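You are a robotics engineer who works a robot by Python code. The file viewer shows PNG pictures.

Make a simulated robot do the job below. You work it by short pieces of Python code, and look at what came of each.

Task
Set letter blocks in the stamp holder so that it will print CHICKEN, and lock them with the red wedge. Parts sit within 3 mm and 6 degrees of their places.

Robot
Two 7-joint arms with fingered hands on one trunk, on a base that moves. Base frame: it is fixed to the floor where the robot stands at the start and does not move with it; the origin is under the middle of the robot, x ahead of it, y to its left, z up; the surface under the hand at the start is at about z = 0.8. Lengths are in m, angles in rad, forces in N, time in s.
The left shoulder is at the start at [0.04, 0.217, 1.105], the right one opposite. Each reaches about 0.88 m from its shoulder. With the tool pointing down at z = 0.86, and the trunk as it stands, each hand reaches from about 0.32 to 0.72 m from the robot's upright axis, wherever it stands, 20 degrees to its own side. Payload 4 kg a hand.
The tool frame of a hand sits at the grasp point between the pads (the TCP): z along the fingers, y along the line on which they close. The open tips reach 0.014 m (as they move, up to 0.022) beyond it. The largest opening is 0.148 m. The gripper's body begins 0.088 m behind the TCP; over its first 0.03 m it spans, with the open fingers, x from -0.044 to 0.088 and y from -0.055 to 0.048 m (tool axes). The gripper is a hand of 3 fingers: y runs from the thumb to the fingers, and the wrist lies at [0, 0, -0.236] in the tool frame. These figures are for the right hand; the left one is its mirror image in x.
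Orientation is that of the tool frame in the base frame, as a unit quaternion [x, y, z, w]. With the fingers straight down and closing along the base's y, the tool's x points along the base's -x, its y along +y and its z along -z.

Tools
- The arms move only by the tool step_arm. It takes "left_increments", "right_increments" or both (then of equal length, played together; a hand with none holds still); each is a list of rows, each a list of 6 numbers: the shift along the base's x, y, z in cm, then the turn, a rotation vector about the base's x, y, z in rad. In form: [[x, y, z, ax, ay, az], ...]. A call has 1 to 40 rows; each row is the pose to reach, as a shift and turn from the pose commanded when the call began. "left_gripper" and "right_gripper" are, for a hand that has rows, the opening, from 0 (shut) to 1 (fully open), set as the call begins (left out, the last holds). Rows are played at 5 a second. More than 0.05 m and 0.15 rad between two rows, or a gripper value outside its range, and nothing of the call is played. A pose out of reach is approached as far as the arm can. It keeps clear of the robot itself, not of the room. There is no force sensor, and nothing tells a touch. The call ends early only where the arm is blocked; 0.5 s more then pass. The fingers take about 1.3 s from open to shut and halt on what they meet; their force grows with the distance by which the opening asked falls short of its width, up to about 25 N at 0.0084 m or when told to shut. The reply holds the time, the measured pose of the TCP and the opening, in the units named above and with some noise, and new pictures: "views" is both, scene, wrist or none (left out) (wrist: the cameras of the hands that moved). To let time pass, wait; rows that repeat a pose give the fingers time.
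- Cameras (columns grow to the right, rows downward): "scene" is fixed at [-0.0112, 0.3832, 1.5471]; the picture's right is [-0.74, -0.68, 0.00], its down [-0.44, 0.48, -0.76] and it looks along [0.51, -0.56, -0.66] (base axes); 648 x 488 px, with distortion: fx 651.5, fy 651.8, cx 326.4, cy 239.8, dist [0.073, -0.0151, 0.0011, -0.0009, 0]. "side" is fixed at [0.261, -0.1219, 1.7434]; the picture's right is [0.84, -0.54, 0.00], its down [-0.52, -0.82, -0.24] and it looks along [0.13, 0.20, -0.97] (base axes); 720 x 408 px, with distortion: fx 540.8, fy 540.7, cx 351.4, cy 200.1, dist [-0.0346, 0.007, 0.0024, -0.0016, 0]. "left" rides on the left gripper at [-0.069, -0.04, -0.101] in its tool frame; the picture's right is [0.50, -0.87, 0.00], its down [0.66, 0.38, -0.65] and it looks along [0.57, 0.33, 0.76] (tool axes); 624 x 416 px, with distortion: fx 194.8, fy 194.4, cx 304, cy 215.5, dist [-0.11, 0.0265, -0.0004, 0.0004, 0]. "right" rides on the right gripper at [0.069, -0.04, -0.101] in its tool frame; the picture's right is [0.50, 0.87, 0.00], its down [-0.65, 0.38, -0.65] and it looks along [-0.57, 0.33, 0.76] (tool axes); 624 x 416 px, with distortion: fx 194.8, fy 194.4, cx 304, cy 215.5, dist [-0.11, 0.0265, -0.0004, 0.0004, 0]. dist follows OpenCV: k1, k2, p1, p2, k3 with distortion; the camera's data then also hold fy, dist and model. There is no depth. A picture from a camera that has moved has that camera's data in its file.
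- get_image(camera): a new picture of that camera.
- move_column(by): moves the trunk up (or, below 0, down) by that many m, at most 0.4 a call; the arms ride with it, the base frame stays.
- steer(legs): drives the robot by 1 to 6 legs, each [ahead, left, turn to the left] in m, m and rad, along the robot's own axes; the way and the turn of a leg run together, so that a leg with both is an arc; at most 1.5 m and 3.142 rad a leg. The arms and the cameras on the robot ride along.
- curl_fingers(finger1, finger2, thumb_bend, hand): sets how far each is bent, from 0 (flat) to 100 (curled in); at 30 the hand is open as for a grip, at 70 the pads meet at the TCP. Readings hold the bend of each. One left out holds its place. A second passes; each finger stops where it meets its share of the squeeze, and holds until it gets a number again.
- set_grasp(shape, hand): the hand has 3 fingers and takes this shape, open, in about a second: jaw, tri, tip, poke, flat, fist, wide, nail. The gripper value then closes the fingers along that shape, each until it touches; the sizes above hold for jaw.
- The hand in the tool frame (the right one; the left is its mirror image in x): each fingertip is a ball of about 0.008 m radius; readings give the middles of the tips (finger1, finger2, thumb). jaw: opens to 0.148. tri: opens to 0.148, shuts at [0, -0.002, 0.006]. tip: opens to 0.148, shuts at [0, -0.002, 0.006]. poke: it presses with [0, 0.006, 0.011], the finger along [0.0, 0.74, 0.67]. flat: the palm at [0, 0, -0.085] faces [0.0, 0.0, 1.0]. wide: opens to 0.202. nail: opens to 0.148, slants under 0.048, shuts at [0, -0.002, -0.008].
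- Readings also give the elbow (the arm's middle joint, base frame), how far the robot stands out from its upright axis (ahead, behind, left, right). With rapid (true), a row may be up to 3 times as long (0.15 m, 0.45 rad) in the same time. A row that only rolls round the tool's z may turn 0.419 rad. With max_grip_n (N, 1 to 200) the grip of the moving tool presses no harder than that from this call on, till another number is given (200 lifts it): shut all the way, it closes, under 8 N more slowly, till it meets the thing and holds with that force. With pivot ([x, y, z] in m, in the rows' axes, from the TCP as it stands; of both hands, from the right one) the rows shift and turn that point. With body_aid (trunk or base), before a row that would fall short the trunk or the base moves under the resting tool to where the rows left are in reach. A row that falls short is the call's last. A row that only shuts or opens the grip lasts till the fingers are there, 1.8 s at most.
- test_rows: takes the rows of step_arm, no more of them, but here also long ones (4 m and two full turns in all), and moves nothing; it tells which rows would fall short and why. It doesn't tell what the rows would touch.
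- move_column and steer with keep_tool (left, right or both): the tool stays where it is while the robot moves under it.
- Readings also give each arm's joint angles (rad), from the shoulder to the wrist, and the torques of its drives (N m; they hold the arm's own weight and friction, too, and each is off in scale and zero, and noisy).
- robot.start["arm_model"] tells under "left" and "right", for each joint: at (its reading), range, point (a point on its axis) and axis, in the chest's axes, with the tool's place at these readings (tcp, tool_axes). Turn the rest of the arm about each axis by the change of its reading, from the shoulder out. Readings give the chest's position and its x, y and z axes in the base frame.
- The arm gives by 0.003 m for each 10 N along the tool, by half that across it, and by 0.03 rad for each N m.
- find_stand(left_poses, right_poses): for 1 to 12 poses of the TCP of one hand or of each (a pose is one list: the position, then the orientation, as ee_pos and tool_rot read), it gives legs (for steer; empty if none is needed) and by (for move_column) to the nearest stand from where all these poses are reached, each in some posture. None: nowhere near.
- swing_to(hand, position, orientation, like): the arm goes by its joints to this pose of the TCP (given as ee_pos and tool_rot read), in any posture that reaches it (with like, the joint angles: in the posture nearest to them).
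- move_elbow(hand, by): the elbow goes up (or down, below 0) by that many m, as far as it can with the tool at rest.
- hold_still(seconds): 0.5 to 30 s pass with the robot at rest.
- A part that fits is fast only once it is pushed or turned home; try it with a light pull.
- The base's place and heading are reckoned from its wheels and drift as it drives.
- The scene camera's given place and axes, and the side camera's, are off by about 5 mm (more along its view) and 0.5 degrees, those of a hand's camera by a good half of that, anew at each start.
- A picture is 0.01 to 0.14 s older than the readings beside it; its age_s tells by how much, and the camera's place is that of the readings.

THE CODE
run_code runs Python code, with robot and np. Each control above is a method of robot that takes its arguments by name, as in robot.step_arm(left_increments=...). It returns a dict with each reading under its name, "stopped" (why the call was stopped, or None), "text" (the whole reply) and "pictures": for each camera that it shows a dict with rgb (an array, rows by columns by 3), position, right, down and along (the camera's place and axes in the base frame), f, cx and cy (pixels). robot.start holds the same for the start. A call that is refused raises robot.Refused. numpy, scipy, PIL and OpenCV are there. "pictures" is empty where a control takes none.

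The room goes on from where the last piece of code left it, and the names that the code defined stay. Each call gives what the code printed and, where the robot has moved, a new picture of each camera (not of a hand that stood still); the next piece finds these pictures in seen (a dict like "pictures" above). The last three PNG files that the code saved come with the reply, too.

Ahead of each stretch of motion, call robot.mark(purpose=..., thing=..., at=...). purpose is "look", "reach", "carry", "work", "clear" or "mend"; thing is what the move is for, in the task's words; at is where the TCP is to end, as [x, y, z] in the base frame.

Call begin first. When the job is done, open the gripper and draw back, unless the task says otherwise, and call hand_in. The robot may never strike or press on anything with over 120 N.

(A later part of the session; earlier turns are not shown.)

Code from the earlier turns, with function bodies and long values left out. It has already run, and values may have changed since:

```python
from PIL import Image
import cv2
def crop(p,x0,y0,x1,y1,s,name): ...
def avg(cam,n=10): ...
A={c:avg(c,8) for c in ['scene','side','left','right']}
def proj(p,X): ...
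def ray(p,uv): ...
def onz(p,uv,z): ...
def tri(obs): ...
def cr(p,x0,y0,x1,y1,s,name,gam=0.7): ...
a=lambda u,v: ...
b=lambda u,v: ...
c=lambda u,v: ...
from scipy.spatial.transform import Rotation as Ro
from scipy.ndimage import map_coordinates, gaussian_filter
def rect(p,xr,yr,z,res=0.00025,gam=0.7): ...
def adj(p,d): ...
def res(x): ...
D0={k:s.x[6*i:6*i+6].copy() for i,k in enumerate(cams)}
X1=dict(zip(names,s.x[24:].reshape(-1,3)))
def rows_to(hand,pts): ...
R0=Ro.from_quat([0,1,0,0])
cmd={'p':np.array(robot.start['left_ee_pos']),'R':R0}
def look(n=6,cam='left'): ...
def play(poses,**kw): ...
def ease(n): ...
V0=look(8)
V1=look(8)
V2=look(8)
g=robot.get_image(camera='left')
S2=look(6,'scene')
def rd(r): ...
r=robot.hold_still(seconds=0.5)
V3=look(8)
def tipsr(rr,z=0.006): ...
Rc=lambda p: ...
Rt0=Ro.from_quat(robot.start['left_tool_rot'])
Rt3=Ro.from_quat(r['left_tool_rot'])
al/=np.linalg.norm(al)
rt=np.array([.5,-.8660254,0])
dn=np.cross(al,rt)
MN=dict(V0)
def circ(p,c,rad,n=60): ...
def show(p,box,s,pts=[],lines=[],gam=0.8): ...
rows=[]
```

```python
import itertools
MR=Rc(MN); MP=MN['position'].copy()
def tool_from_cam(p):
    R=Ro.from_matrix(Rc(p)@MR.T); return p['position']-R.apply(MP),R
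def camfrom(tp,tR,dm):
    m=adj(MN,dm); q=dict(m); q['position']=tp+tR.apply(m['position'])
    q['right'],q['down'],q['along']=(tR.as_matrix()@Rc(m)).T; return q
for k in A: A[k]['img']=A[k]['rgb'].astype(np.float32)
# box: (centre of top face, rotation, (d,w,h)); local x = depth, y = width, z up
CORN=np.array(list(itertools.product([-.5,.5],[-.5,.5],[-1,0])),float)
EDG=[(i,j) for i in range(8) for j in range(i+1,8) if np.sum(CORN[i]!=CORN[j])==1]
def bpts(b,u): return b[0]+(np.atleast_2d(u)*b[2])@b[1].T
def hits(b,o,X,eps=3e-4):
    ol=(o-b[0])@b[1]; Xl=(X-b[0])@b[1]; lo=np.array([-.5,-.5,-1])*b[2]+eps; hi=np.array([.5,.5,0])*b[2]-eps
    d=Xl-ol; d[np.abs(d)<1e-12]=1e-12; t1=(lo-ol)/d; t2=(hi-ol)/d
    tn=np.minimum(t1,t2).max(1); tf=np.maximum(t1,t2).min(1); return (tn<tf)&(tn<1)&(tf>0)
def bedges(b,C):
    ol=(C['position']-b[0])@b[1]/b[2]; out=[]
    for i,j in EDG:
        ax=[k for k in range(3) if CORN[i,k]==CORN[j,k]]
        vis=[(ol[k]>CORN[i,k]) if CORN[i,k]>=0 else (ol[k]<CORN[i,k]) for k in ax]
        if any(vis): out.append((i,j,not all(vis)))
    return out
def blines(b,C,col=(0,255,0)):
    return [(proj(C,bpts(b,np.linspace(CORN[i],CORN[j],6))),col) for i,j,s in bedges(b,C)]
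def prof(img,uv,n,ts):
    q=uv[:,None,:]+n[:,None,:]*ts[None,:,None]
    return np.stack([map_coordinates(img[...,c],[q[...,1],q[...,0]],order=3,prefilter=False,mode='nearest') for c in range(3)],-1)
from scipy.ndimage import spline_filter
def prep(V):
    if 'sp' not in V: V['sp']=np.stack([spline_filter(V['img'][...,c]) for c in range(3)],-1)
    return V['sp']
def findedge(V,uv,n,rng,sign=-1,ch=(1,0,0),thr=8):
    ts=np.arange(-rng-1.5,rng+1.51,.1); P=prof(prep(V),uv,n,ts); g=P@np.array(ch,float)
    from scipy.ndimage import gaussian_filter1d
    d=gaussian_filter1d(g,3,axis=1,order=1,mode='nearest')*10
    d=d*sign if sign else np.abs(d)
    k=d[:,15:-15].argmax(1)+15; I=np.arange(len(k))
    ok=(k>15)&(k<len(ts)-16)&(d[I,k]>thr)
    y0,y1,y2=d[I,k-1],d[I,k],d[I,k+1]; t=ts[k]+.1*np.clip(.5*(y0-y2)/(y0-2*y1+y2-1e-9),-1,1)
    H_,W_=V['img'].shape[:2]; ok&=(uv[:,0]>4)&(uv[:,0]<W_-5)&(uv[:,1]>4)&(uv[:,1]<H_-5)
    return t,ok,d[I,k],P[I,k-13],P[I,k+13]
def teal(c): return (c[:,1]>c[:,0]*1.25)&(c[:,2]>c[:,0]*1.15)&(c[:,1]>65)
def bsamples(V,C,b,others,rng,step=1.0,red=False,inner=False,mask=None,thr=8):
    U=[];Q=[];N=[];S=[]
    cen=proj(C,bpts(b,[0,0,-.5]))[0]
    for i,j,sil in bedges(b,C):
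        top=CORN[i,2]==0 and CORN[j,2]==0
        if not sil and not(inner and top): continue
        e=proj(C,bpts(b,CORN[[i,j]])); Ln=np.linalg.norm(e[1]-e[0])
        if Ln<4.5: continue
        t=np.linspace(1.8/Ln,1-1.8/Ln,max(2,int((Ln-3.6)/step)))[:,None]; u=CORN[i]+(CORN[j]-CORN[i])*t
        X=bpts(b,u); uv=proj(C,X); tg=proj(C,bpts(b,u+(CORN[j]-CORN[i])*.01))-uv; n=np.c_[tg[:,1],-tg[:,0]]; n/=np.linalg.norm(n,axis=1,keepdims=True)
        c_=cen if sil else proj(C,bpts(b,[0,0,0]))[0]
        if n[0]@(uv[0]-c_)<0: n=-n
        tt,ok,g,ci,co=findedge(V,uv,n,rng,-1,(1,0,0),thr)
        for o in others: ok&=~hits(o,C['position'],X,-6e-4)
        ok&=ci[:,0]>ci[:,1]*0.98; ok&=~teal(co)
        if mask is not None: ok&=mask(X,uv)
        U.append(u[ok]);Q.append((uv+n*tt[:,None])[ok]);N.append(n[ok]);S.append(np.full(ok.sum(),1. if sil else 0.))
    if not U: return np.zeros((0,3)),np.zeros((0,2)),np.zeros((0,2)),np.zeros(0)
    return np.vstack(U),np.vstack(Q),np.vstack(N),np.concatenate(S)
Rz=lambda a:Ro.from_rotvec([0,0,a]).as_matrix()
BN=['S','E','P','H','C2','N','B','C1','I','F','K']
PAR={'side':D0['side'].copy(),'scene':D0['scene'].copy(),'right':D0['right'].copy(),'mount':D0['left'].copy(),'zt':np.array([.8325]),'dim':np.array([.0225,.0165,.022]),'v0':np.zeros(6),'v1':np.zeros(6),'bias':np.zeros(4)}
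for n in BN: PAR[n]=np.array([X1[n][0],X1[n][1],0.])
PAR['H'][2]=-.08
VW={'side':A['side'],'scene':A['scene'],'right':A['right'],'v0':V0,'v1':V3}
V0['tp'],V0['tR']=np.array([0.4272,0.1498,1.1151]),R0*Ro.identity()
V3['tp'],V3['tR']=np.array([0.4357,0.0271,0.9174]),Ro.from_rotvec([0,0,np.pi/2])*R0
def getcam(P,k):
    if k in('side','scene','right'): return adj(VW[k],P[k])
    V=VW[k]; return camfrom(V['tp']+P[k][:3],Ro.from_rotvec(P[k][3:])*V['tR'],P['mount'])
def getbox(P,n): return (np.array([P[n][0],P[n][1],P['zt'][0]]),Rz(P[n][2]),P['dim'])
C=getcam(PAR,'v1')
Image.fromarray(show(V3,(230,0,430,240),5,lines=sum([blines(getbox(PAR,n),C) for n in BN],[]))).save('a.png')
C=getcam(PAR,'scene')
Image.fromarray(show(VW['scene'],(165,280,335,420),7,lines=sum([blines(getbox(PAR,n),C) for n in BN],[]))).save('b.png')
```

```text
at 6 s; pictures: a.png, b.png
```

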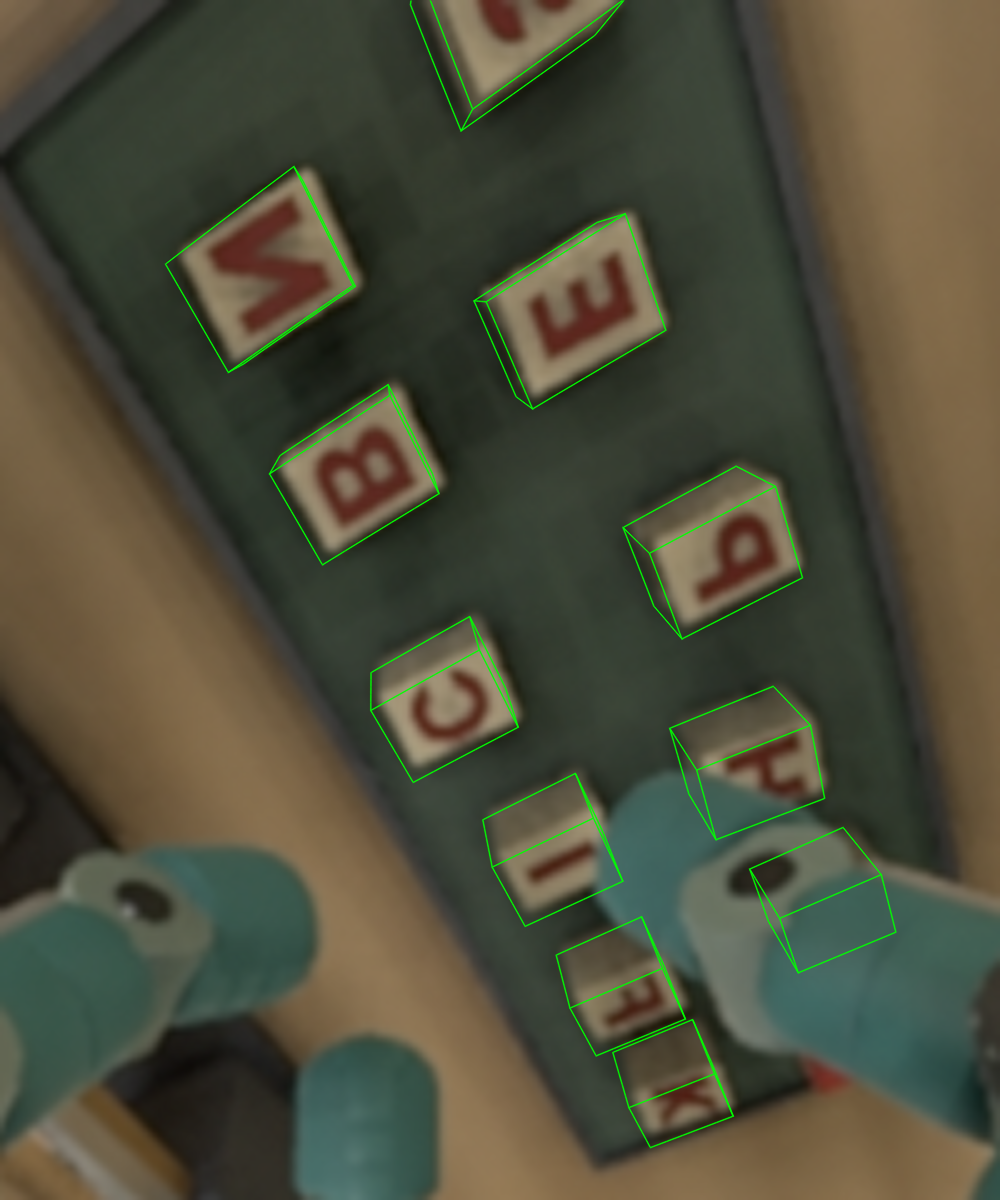

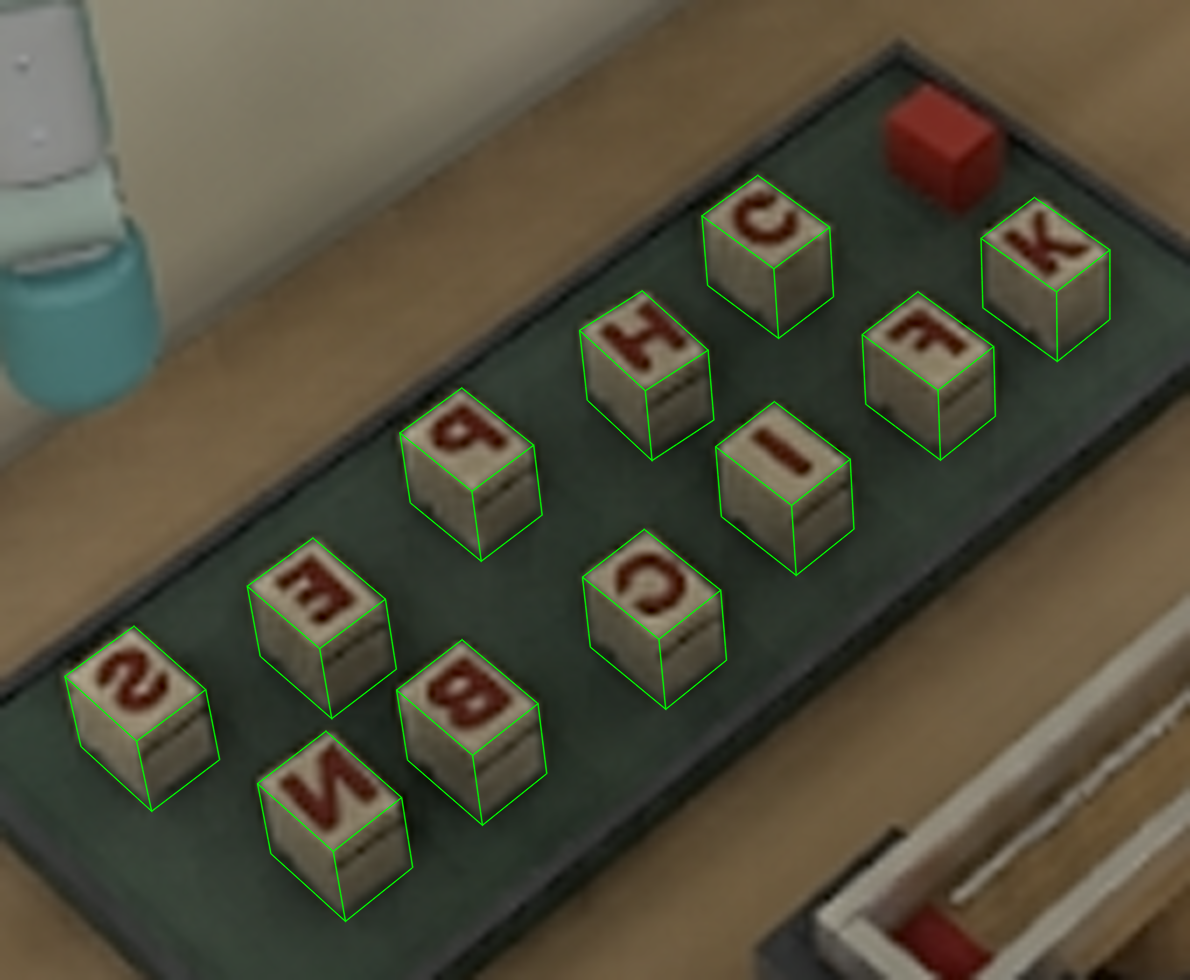

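```python
def solve(P,keys,fun,**kw):
    sz=[len(P[k]) for k in keys]; ix=np.cumsum([0]+sz)
    def un(x):
        Q=dict(P)
        for k,i,j in zip(keys,ix[:-1],ix[1:]): Q[k]=x[i:j]
        return Q
    x0=np.concatenate([P[k] for k in keys]).astype(float)
    x=x0.copy()
    for it in range(kw.get('its',5)):
        r0,rob=fun(un(x)); J=np.zeros((len(r0),len(x)))
        for i in range(len(x)):
            y=x.copy();y[i]+=1e-6;J[:,i]=(fun(un(y))[0]-r0)/1e-6
        dx=np.zeros(len(x))
        for k in range(6):
            rr=r0+J@dx; w=np.where(rob>0,1/(1+(rr/np.maximum(rob,1e-9))**2),1.) if (k or it) else np.ones(len(rr))
            Hh=J.T@(J*w[:,None]); dx=-np.linalg.solve(Hh+1e-6*np.eye(len(x)),J.T@(w*r0))
        x=x+dx
    sd=np.sqrt(np.diag(np.linalg.inv(Hh+1e-6*np.eye(len(x)))))
    return un(x),{k:sd[i:j] for k,i,j in zip(keys,ix[:-1],ix[1:])}
PAR['hold']=np.array([.3345,.0082,0.,.8738]); PAR['hdim']=np.array([.0345,.1408,.010])
def hbox(P): return (np.array([P['hold'][0],P['hold'][1],P['hold'][3]]),Rz(P['hold'][2]),P['hdim'])
def hsamples(V,C,b,rng,others=[],mask=None):
    # silhouette edges of the rim's top only
    U,Q,N,S=[],[],[],[]
    for i,j,sil in bedges(b,C):
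        if not(sil and CORN[i,2]==0 and CORN[j,2]==0): continue
        e=proj(C,bpts(b,CORN[[i,j]])); Ln=np.linalg.norm(e[1]-e[0])
        t=np.linspace(2/Ln,1-2/Ln,max(2,int(Ln-4)))[:,None]; u=CORN[i]+(CORN[j]-CORN[i])*t
        X=bpts(b,u); uv=proj(C,X); tg=proj(C,bpts(b,u+(CORN[j]-CORN[i])*.002))-uv; n=np.c_[tg[:,1],-tg[:,0]]; n/=np.linalg.norm(n,axis=1,keepdims=True)
        if n[0]@(uv[0]-proj(C,b[0])[0])<0: n=-n
        tt,ok,g,ci,co=findedge(V,uv,n,rng,-1,(0,0,1),10); ok&=~teal(co)&~teal(ci)&(ci[:,0]>.97*ci[:,1])
        for o in others: ok&=~hits(o,C['position'],X,-1e-3)
        if mask is not None: ok&=mask(X,uv)
        U.append(u[ok]);Q.append((uv+n*tt[:,None])[ok]);N.append(n[ok]);S.append(np.ones(ok.sum()))
    return np.vstack(U),np.vstack(Q),np.vstack(N),np.concatenate(S)
VB={'side':BN,'scene':BN,'right':['K','F','I','C1','C2','H','P','E'],'v0':['S','E','P','N','B','C1','I','F'],'v1':['S','E','P','N','B','C1','F','K','H','I']}
bi=lambda k:{'side':0,'scene':1,'right':2}.get(k,3)
def assoc(P,rng):
    O={}
    for k in VB:
        C=getcam(P,k); bx={n:getbox(P,n) for n in BN}
        O[k]=[(n,)+bsamples(VW[k],C,bx[n],[bx[m] for m in BN if m!=n],rng) for n in VB[k]]
        if k in('side','scene','v0'): O[k].append(('hold',)+hsamples(VW[k],C,hbox(P),rng))
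    return O
def fBA(P):
    r=[];rob=[]
    for k in O:
        C=getcam(P,k)
        X=np.vstack([bpts(hbox(P) if o[0]=='hold' else getbox(P,o[0]),o[1]) for o in O[k]]); Q=np.vstack([o[2] for o in O[k]]);N=np.vstack([o[3] for o in O[k]])
        e=((proj(C,X)-Q)*N).sum(1)+P['bias'][bi(k)]; r.append(e/.5); rob.append(np.full(len(e),.6))
    pr=[P['bias']/.15]
    for k in ['side','scene']: pr.append(P[k]/np.array([.004,.004,.009,.006,.006,.006]))
    for k in ['right','mount']: pr.append(P[k]/np.array([.002,.002,.006,.003,.003,.003]))
    for k in O:
        if k[0]=='v': pr.append(P[k]/np.array([.0006]*3+[.002]*3))
    pr.append((P['hdim']-[.0345,.1408,.01])/.002)
    pr=np.concatenate(pr)
    return np.concatenate(r+[pr]),np.concatenate(rob+[np.zeros(len(pr))])
for rng in [2.5,1.5,1.2]:
    O=assoc(PAR,rng); PAR,SD=solve(PAR,list(PAR.keys()),fBA,its=2)
    rr,rob=fBA(PAR); print(len(rr),np.median(np.abs(rr[rob>0]))*.5)
for k in PAR: print(k,PAR[k],SD[k])
C=getcam(PAR,'v1')
Image.fromarray(show(V3,(230,0,430,240),5,lines=sum([blines(getbox(PAR,n),C) for n in BN],[]),pts=[(o[2],(255,0,0)) for o in O['v1']])).save('a.png')
M=adj(MN,PAR['mount']); rows=[]
for V in [V0,V1,V3]:
    row=[]
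    for c_ in V['tips']:
        u=proj(M,c_)[0]
        row.append(show(V,(round(u[0])-30,round(u[1])-25,round(u[0])+30,round(u[1])+25),7,pts=[(proj(M,circ(M,c_,.008)),(255,0,0))]))
    rows.append(np.hstack(row))
Image.fromarray(np.vstack(rows)).save('b.png')
```

```text
2055 0.09392087750347287
2025 0.08583197732620311
2050 0.08458898515013366
side [-0.0002 -0.0003  0.0002  0.0003  0.0027  0.0046] [0.003  0.0031 0.0035 0.0033 0.0031 0.0024]
scene [-0.0025 -0.0012 -0.0057  0.0073 -0.004  -0.0068] [0.0024 0.0024 0.0031 0.0021 0.0025 0.0022]
right [ 0.0002 -0.0001  0.0011  0.0003 -0.0004  0.0006] [0.0014 0.0016 0.0024 0.0026 0.0025 0.0026]
mount [ 0.0003  0.0005  0.0073  0.0002 -0.0005 -0.0018] [0.0009 0.0014 0.0017 0.0019 0.0022 0.0022]
zt [0.8298] [0.0024]
dim [0.0221 0.016  0.0196] [0.0002 0.0001 0.0002]
v0 [-0.      0.      0.0001 -0.0001 -0.      0.0007] [0.0006 0.0006 0.0006 0.0018 0.0019 0.0015]
v1 [-0.     -0.0001 -0.0001  0.0005  0.0006 -0.0002] [0.0006 0.0006 0.0006 0.0017 0.0018 0.0014]
bias [-0.0538 -0.0841  0.022   0.1084] [0.0509 0.0615 0.0619 0.0645]
S [ 0.509   0.1127 -0.005 ] [0.0007 0.0007 0.0112]
E [ 0.5002  0.0747 -0.0439] [0.0007 0.0007 0.0082]
P [ 0.5086  0.0289 -0.0097] [0.0007 0.0008 0.0102]
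H [ 0.5022 -0.0142 -0.127 ] [0.0008 0.0008 0.0159]
C2 [ 0.5082 -0.0546 -0.0107] [0.0008 0.0009 0.0255]
N [ 0.4614  0.1027 -0.0591] [0.0007 0.0007 0.0075]
B [ 0.4589  0.0709 -0.005 ] [0.0007 0.0007 0.0102]
C1 [ 0.4532  0.0282 -0.0586] [0.0008 0.0007 0.0107]
I [ 0.4586 -0.0125 -0.02  ] [0.0008 0.0008 0.0131]
F [ 0.4583 -0.0544 -0.0187] [0.0008 0.0009 0.013 ]
K [ 0.4596 -0.0914 -0.0682] [0.0008 0.001  0.0175]
hold [ 0.3342  0.0088 -0.005   0.8713] [0.001  0.0008 0.0026 0.0024]
hdim [0.0346 0.1397 0.01  ] [0.0008 0.0009 0.002 ]
at 6 s; pictures: a.png, b.png
```

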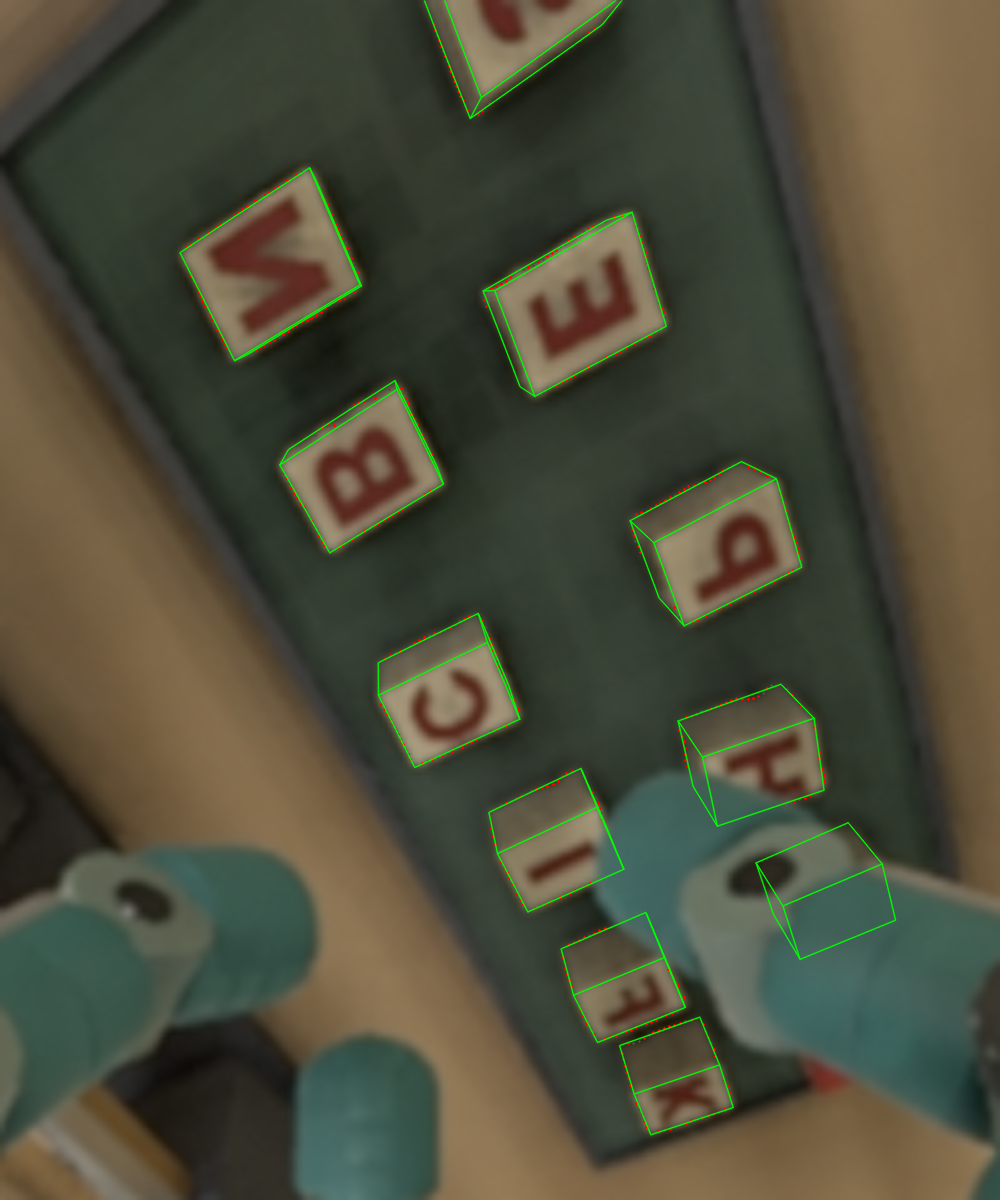

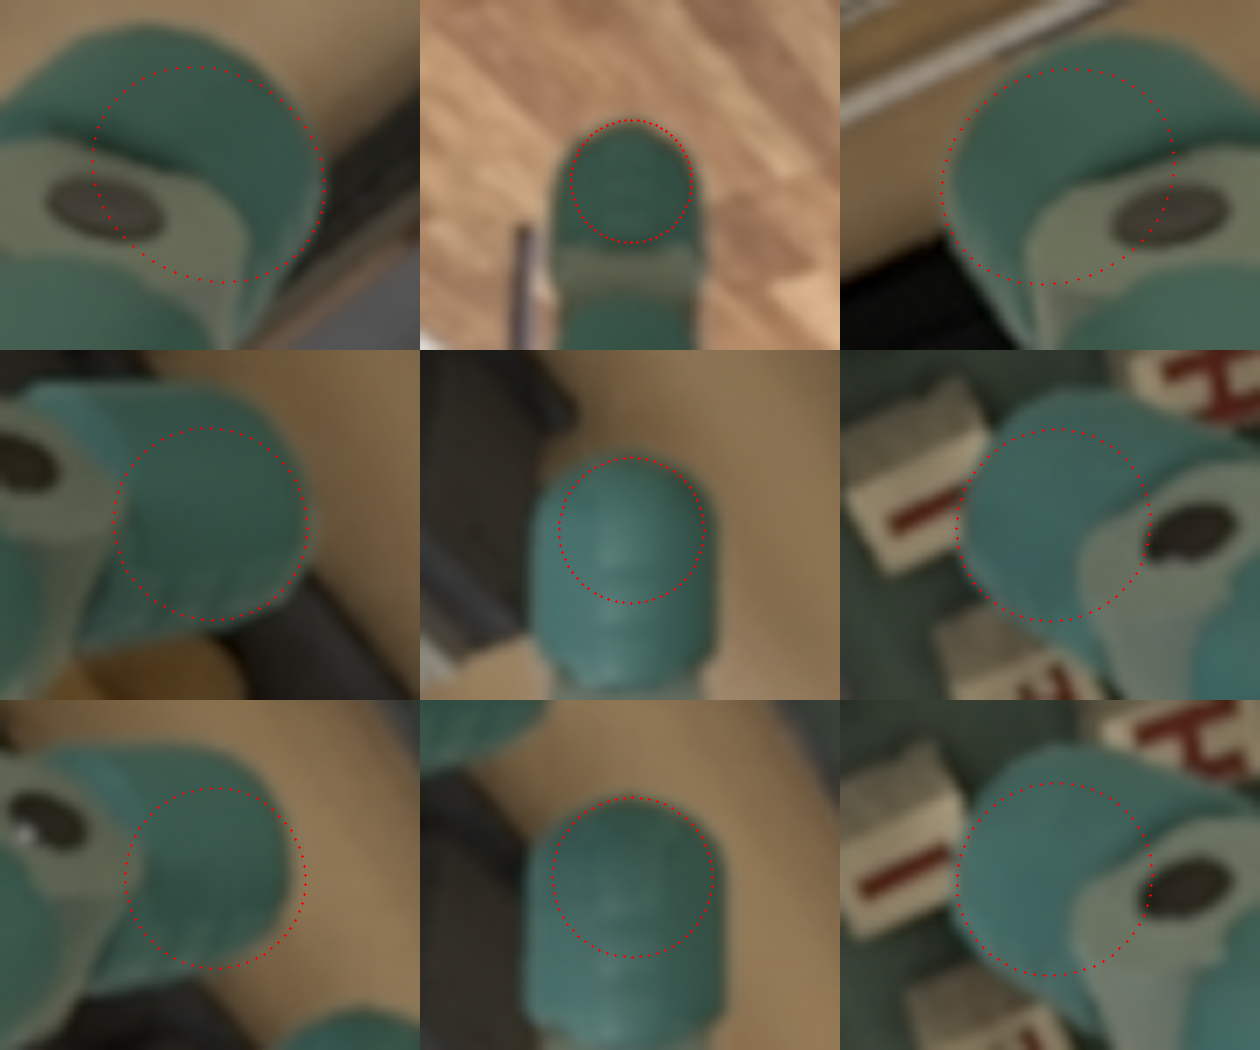

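```python
off=V3['tp']-cmd['p']; print(off)
def toolR(yaw): return Ro.from_rotvec([0,0,np.pi/2+yaw])*R0
def line(p1,R1,n):
    p0,Ra=cmd['p'].copy(),cmd['R']; w=(R1*Ra.inv()).as_rotvec()
    return [(p0+(p1-p0)*s,Ro.from_rotvec(w*s)*Ra) for s in ease(n)]
def blk(n): return np.array([PAR[n][0],PAR[n][1],PAR['zt'][0]])
Rg=toolR(PAR['C1'][2]); tg=blk('C1')-Rg.apply([0,-.0145-.003,.0025+.0135])
robot.mark(purpose='reach',thing='letter block C',at=[float(v) for v in blk('C1')-Rg.apply([0,-.0145,.0025])])
r=play(line(tg-off,Rg,7)); rd(r); print(tg)
V4=look(6); S4=look(4,'scene')
def setpose(V,r):
    V['tp']=np.array(r['left_ee_pos']); V['tR']=Ro.from_quat(r['left_tool_rot']); V['tips']=np.array(r['left_fingertips'])
setpose(V4,r); C=camfrom(V4['tp'],V4['tR'],PAR['mount'])
Image.fromarray(show(V4,(180,60,460,290),5,lines=sum([blines(getbox(PAR,n),C) for n in BN],[]),pts=[(proj(M,circ(M,c_,.008)),(255,0,0)) for c_ in V4['tips']])).save('a.png')
cr(S4,200,290,320,410,8,'b.png')
```

```text
[-0.0003 -0.0009  0.0024]
{'ee_pos': [0.4344, 0.0301, 0.8463], 'tool_rot': [-0.686, 0.728, -0.002, -0.001], 'grip_width': 0.0304, 'bend': [69.0, 69.0, 53.0], 'fingertips': [[-0.0087, 0.0046, 0.006], [0.0094, 0.0047, 0.0058], [0.0003, -0.0401, 0.006]]} 8.0
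[0.4357 0.0292 0.8458]
at 8 s; pictures: scene, left, side, a.png, b.png
```

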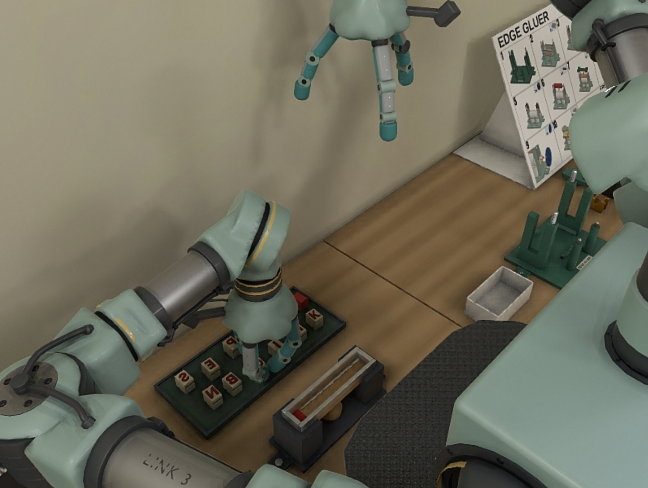

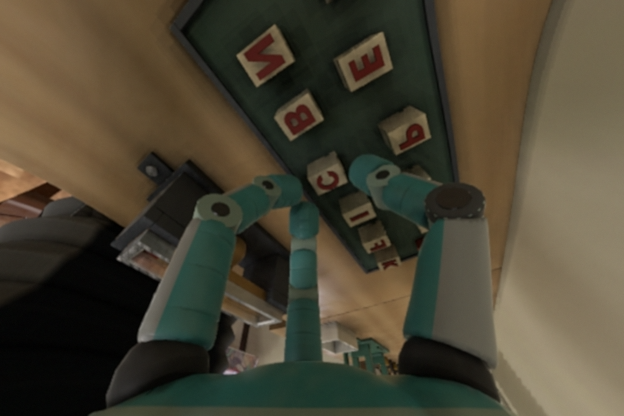

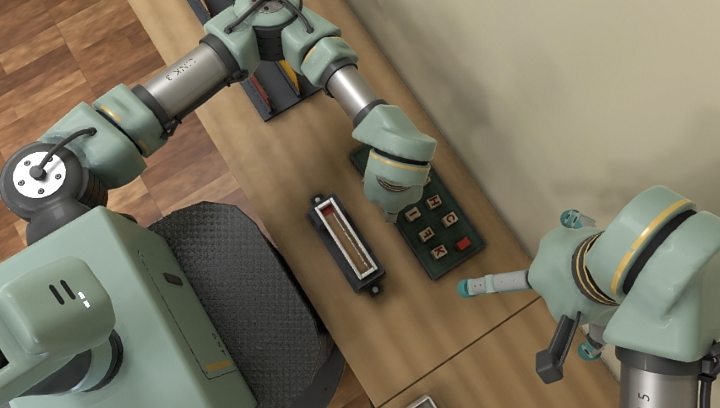

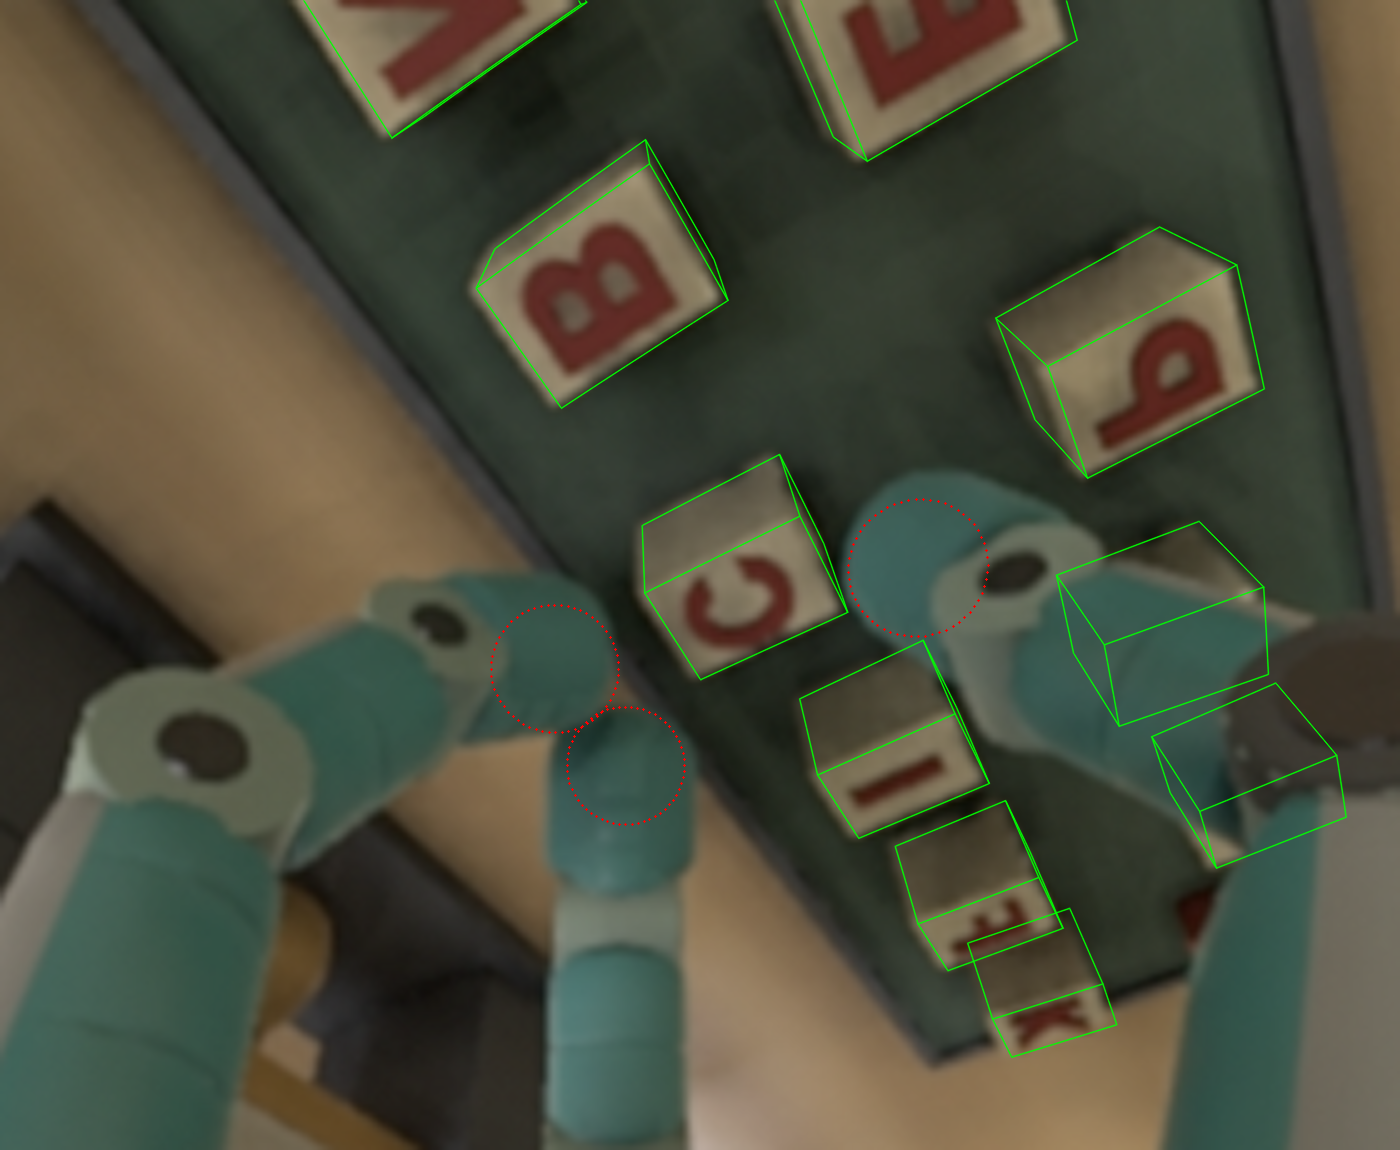

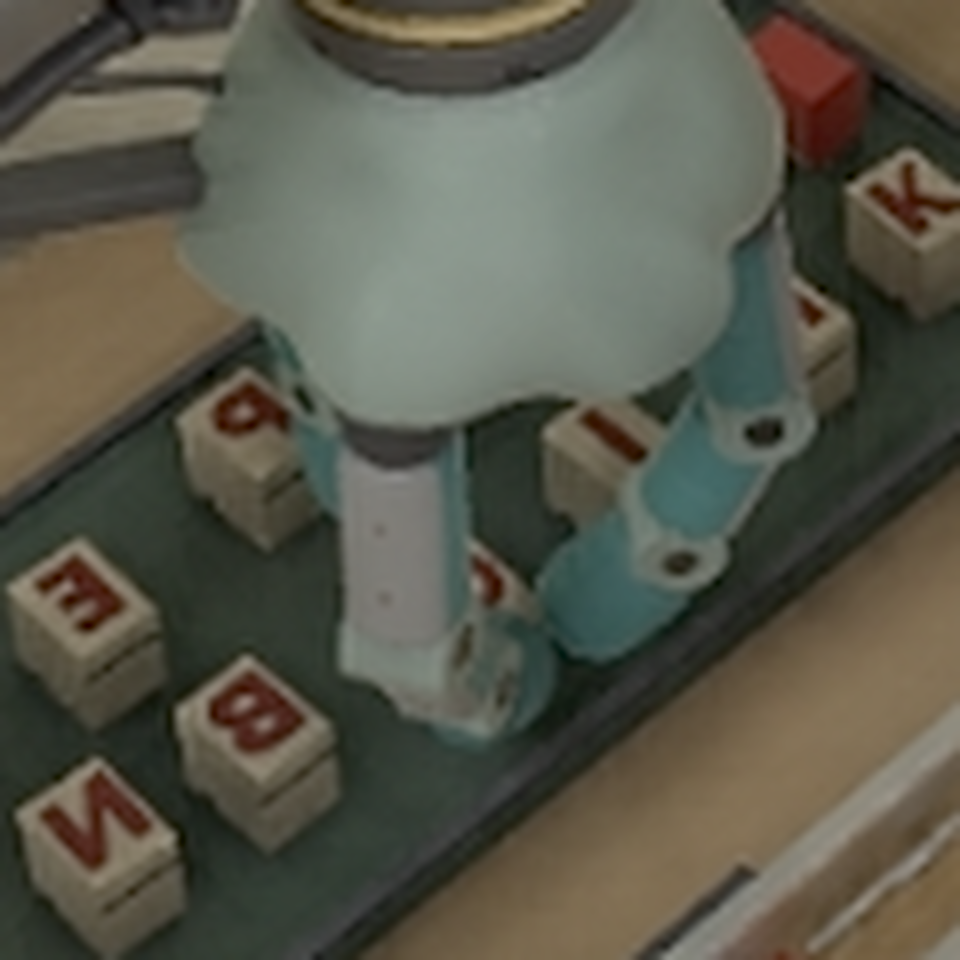

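```python
from matplotlib.path import Path as MPath
```

```text
Traceback (most recent call last):
  File "code13", line 2, in <module>
    from matplotlib.path import Path as MPath
ModuleNotFoundError: No module named 'matplotlib'
at 8 s; pictures: none, as the robot has not moved
```

```python
z5=lambda pts:np.array(pts)/5+[180,60]
FP=[z5([(615,640),(590,585),(540,565),(440,565),(365,585),(340,620),(220,665),(90,680),(60,780),(-100,1100),(-300,1800),(200,1800),(290,880),(470,755),(560,745),(620,710)]),
    z5([(545,760),(570,715),(630,700),(680,720),(702,770),(700,1800),(540,1800)]),
    z5([(838,580),(850,520),(890,475),(950,463),(1110,535),(1130,565),(1310,610),(1450,600),(1550,700),(1600,1800),(1100,1800),(1215,870),(1060,765),(990,745),(915,670),(860,635)])]
def fmask(shift=(0,0),dil=2):
    m=np.zeros((416,624),np.uint8)
    for i,p in enumerate(FP):
        cv2.fillPoly(m,[np.round(p).astype(np.int32)],1)
        if i==2: cv2.fillPoly(m,[np.round(p+shift).astype(np.int32)],1)
    m[355:]=1
    return cv2.dilate(m,cv2.getStructuringElement(cv2.MORPH_ELLIPSE,(2*dil+1,2*dil+1)))
def mk(m): return lambda X,uv: m[np.clip(np.round(uv[:,1]).astype(int),0,415),np.clip(np.round(uv[:,0]).astype(int),0,623)]==0
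MOPEN=mk(fmask())
VW['v4']=V4; PAR['v4']=np.zeros(6); VB['v4']=['E','P','N','B','C1','I','F']; V4['mask']=MOPEN; V3['mask']=MOPEN
def assoc(P,rng):
    O={}
    for k in VB:
        C=getcam(P,k); bx={n:getbox(P,n) for n in BN}
        O[k]=[(n,)+bsamples(VW[k],C,bx[n],[bx[m] for m in BN if m!=n],rng,mask=VW[k].get('mask'),inner=k in('v1','v4')) for n in VB[k]]
        if k in('side','scene','v0'): O[k].append(('hold',)+hsamples(VW[k],C,hbox(P),rng))
    return O
for rng in [2.5,1.3]:
    O=assoc(PAR,rng); PAR,SD=solve(PAR,list(PAR.keys()),fBA,its=2)
    rr,rob=fBA(PAR); print(len(rr),np.median(np.abs(rr[rob>0]))*.5)
for k in PAR: print(k,PAR[k],SD[k])
def pose(P,k): return VW[k]['tp']+P[k][:3],Ro.from_rotvec(P[k][3:])*VW[k]['tR']
tp,tR=pose(PAR,'v4'); print(tp,tp-cmd['p'],(tR*cmd['R'].inv()).as_rotvec(),tR.inv().apply(blk('C1')-tp))
C=getcam(PAR,'v4');M=adj(MN,PAR['mount'])
Image.fromarray(show(V4,(180,20,460,290),4,lines=sum([blines(getbox(PAR,n),C) for n in BN],[]),pts=[(o[2],(255,0,0)) for o in O['v4']]+[(proj(M,circ(M,c_,.008)),(255,255,0)) for c_ in V4['tips']])).save('a.png')
```

```text
3513 0.10956288001232725
3393 0.10299027388435758
side [-0.0004 -0.0001  0.0002  0.0001  0.0027  0.0049] [0.003  0.0031 0.0032 0.0033 0.0032 0.0025]
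scene [-0.0029 -0.001  -0.0061  0.0073 -0.0033 -0.0069] [0.0024 0.0023 0.0027 0.0021 0.0025 0.0021]
right [ 0.0001 -0.0002  0.0004  0.0005 -0.0004  0.0004] [0.0013 0.0015 0.0024 0.0026 0.0025 0.0026]
mount [ 0.0003  0.0006  0.0072 -0.0001  0.0001 -0.0016] [0.0007 0.0014 0.0017 0.0015 0.0019 0.002 ]
zt [0.8294] [0.0022]
dim [0.022  0.0159 0.0194] [0.0001 0.0001 0.0001]
v0 [-0.      0.      0.0001  0.0005 -0.0002  0.0004] [0.0006 0.0006 0.0005 0.0018 0.0018 0.0013]
v1 [-0.0005  0.0001 -0.0002  0.0006 -0.0004 -0.0006] [0.0004 0.0004 0.0004 0.0015 0.0017 0.0012]
bias [-0.041   0.0036  0.0596  0.2522] [0.0478 0.0378 0.0589 0.0365]
S [ 0.5088  0.1126 -0.0016] [0.0007 0.0006 0.009 ]
E [ 0.4999  0.0747 -0.0477] [0.0007 0.0006 0.0036]
P [ 0.5083  0.0288 -0.0053] [0.0007 0.0007 0.0051]
H [ 0.502  -0.0142 -0.1205] [0.0007 0.0008 0.0141]
C2 [ 0.508  -0.0547 -0.0164] [0.0007 0.0008 0.0263]
N [ 0.4612  0.1027 -0.0605] [0.0007 0.0006 0.0036]
B [ 0.4587  0.071  -0.01  ] [0.0007 0.0006 0.0045]
C1 [ 0.4529  0.0282 -0.0544] [0.0007 0.0007 0.0059]
I [ 0.4583 -0.0127 -0.0113] [0.0007 0.0007 0.0078]
F [ 0.4581 -0.0545 -0.0193] [0.0007 0.0008 0.0091]
K [ 0.4593 -0.0915 -0.0689] [0.0008 0.0009 0.0172]
hold [ 0.334   0.0087 -0.0053  0.871 ] [0.0009 0.0008 0.0026 0.0023]
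hdim [0.0345 0.1396 0.01  ] [0.0008 0.0009 0.002 ]
v4 [ 0.0006 -0.0002  0.0001 -0.0005  0.0004  0.0007] [0.0004 0.0004 0.0005 0.0014 0.0016 0.0012]
[0.435  0.0299 0.8464] [-0.0011 -0.0003  0.003 ] [-0.0048 -0.0009 -0.0001] [ 0.0006 -0.018   0.017 ]
at 8 s; pictures: a.png
```

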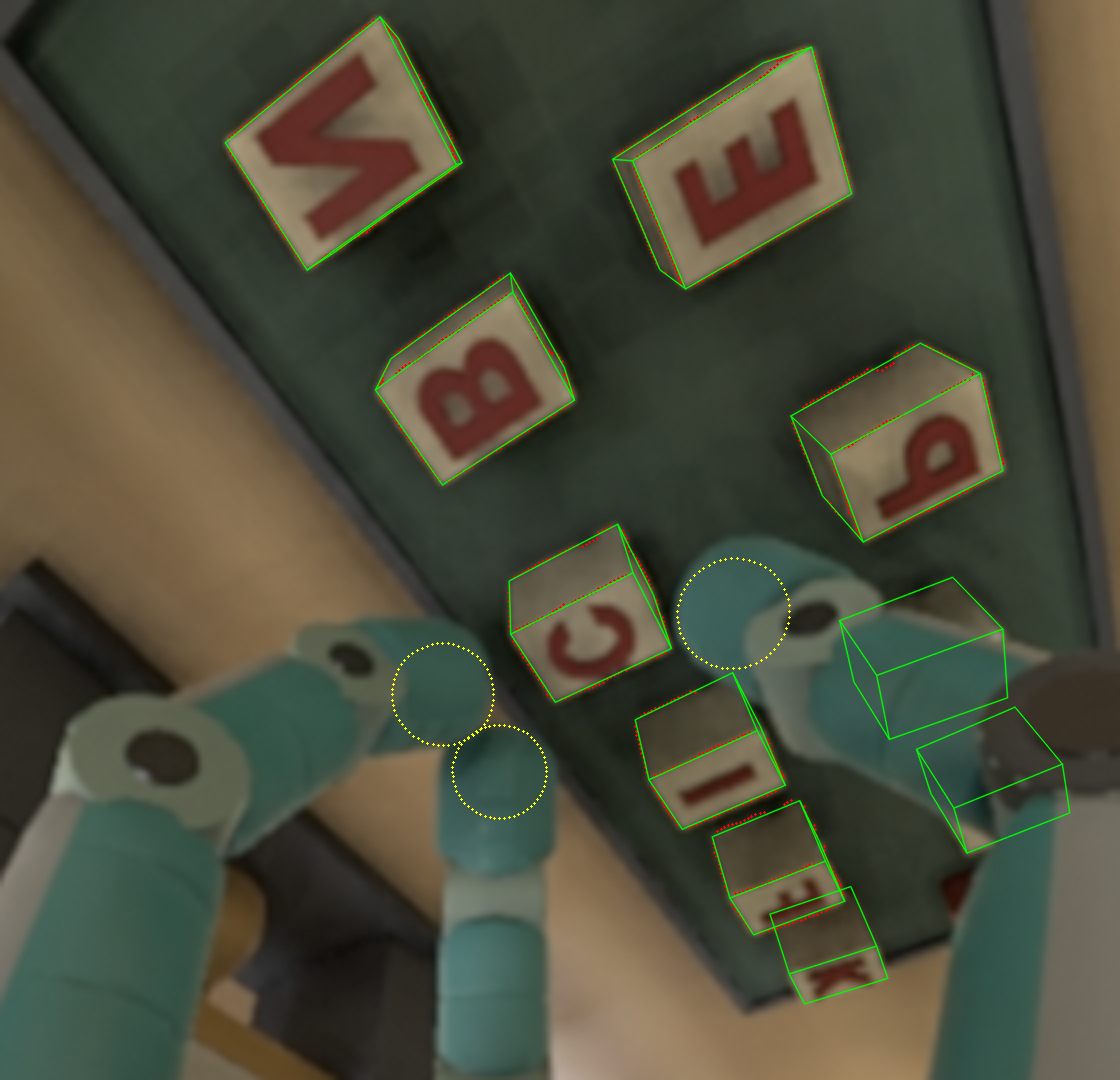

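```python
off=tp-cmd['p']
GR=np.array([.0003,-.0160,.0020])
Rg=toolR(PAR['C1'][2]); g=blk('C1')-Rg.apply(GR); g1=blk('C1')-Rg.apply(GR+[0,-.002,0])
p0=cmd['p'].copy()
poses=[(p0+(g1-off-p0)*s+(g-g1)*t,Rg) for s,t in zip([.2,.55,.85,1,1],[0,0,.2,.7,1])]
r=play(poses); rd(r)
V5=look(4); setpose(V5,r)
def locate(V,names,extra=[],mask=None,rngs=(2.5,1.3)):
    P={'d':np.zeros(6)}
    cam=lambda P:camfrom(V['tp']+P['d'][:3],Ro.from_rotvec(P['d'][3:])*V['tR'],PAR['mount'])
    bx={n:getbox(PAR,n) for n in LIVE}
    for rng in rngs:
        C=cam(P); Ob=[(bx[n],)+bsamples(V,C,bx[n],[bx[m] for m in LIVE if m!=n]+extra,rng,mask=mask,inner=True) for n in names]
        X=np.vstack([bpts(o[0],o[1]) for o in Ob]);Q=np.vstack([o[2] for o in Ob]);N=np.vstack([o[3] for o in Ob])
        def f(P):
            e=(((proj(cam(P),X)-Q)*N).sum(1)+PAR['bias'][3])/.5
            return np.r_[e,P['d']/np.array([.0008]*3+[.002]*3)],np.r_[np.full(len(e),.6),np.zeros(6)]
        P,sd=solve(P,['d'],f,its=2)
    V['p']=V['tp']+P['d'][:3];V['R']=Ro.from_rotvec(P['d'][3:])*V['tR'];V['C']=cam(P)
    print('loc',len(X),'med %.2f'%(np.median(np.abs(f(P)[0]))*.5),'d',P['d'],'off',V['p']-cmd['p'],(V['R']*cmd['R'].inv()).as_rotvec())
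LIVE=list(BN)
locate(V5,['E','P','N','B','I'],mask=MOPEN); print(V5['R'].inv().apply(blk('C1')-V5['p']))
Image.fromarray(show(V5,(250,120,400,240),8,lines=sum([blines(getbox(PAR,n),V5['C']) for n in ['C1','I']],[]),pts=[(proj(M,circ(M,c_,.008)),(255,255,0)) for c_ in V5['tips']])).save('a.png')
```

```text
{'ee_pos': [0.4372, 0.0297, 0.8314], 'tool_rot': [-0.687, 0.727, -0.001, -0.001], 'grip_width': 0.0304, 'bend': [69.0, 69.0, 53.0], 'fingertips': [[-0.0087, 0.0046, 0.006], [0.0094, 0.0047, 0.0058], [0.0003, -0.0401, 0.006]]} 9.2
loc 1045 med 0.12 d [-0.0004  0.0001 -0.0001 -0.0019  0.0012 -0.0018] off [-0.0012  0.0002  0.0029] [-0.0047  0.0013 -0.004 ]
[ 0.0006 -0.0162  0.0019]
at 9 s; pictures: scene, left, side, a.png
```

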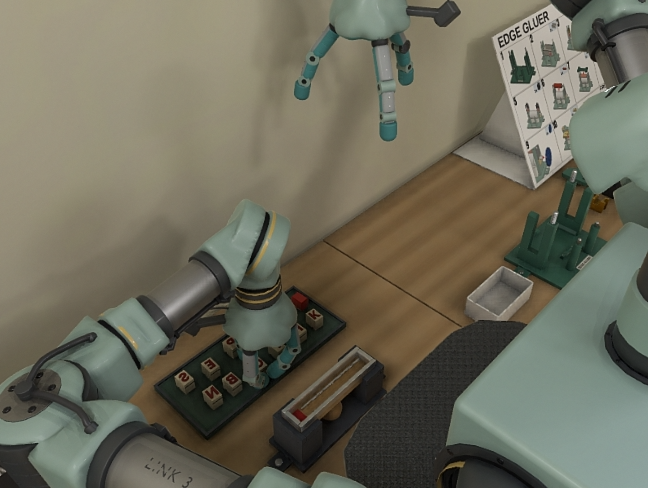

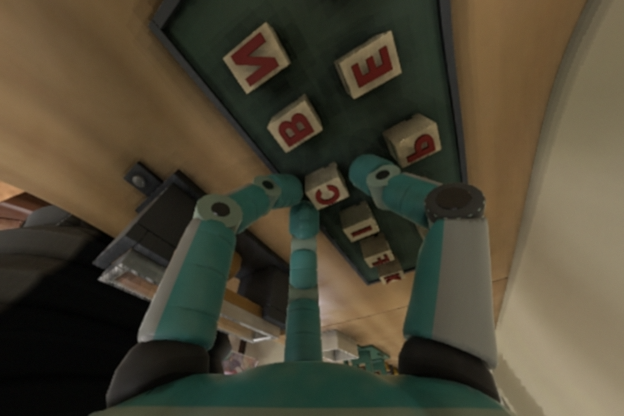

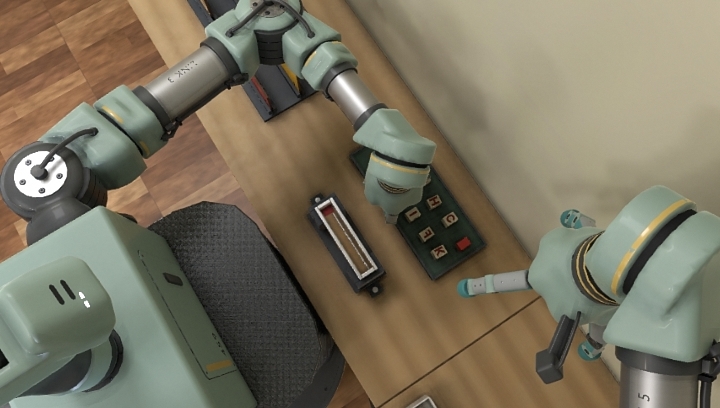

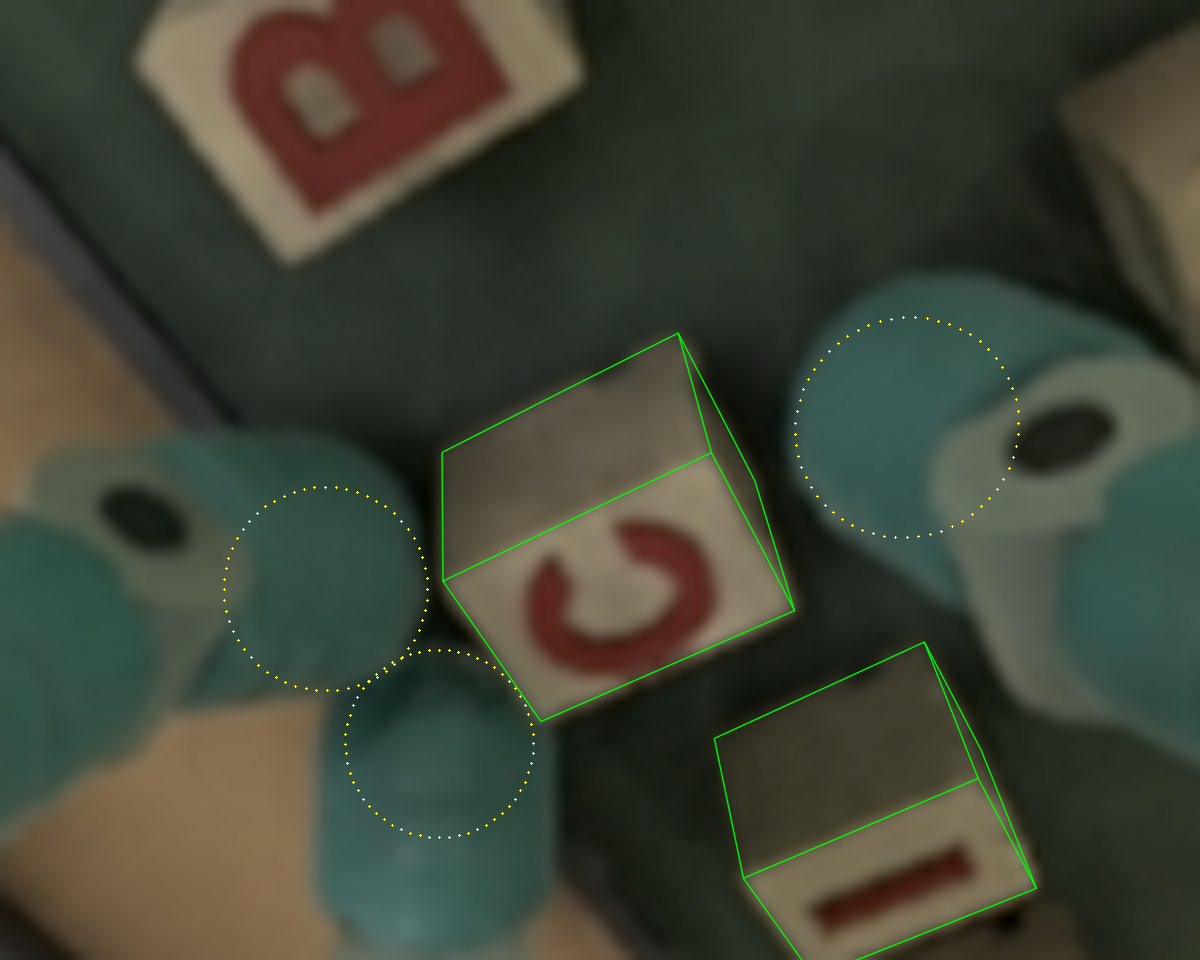

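```python
r=play([(cmd['p']+Rg.apply([.0003,-.0012,0]),Rg)])
r=robot.curl_fingers(thumb_bend=60,hand='left'); rd(r)
V6=look(4); setpose(V6,r)
MSHUT=mk(fmask(shift=(-9,3)))
locate(V6,['E','P','N','B','I'],mask=MSHUT); print(V6['R'].inv().apply(blk('C1')-V6['p']))
Image.fromarray(show(V6,(250,120,400,240),8,lines=sum([blines(getbox(PAR,n),V6['C']) for n in ['C1','I']],[]),pts=[(proj(M,circ(M,c_,.008)),(255,255,0)) for c_ in V6['tips']])).save('a.png')
```

```text
{'ee_pos': [0.437, 0.03, 0.8316], 'tool_rot': [-0.687, 0.727, 0.0, -0.001], 'grip_width': 0.0194, 'bend': [68.0, 68.0, 61.0], 'fingertips': [[-0.0095, 0.0074, 0.0055], [0.0095, 0.006, 0.0052], [0.0004, -0.027, 0.006]]} 11.2
loc 705 med 0.14 d [ 0.0002 -0.0006 -0.0008 -0.0018 -0.0019  0.0009] off [-0.002   0.0002  0.0023] [-0.0032 -0.0004 -0.0013]
[ 0.0004 -0.0158  0.0013]
at 11 s; pictures: scene, left, side, a.png
```

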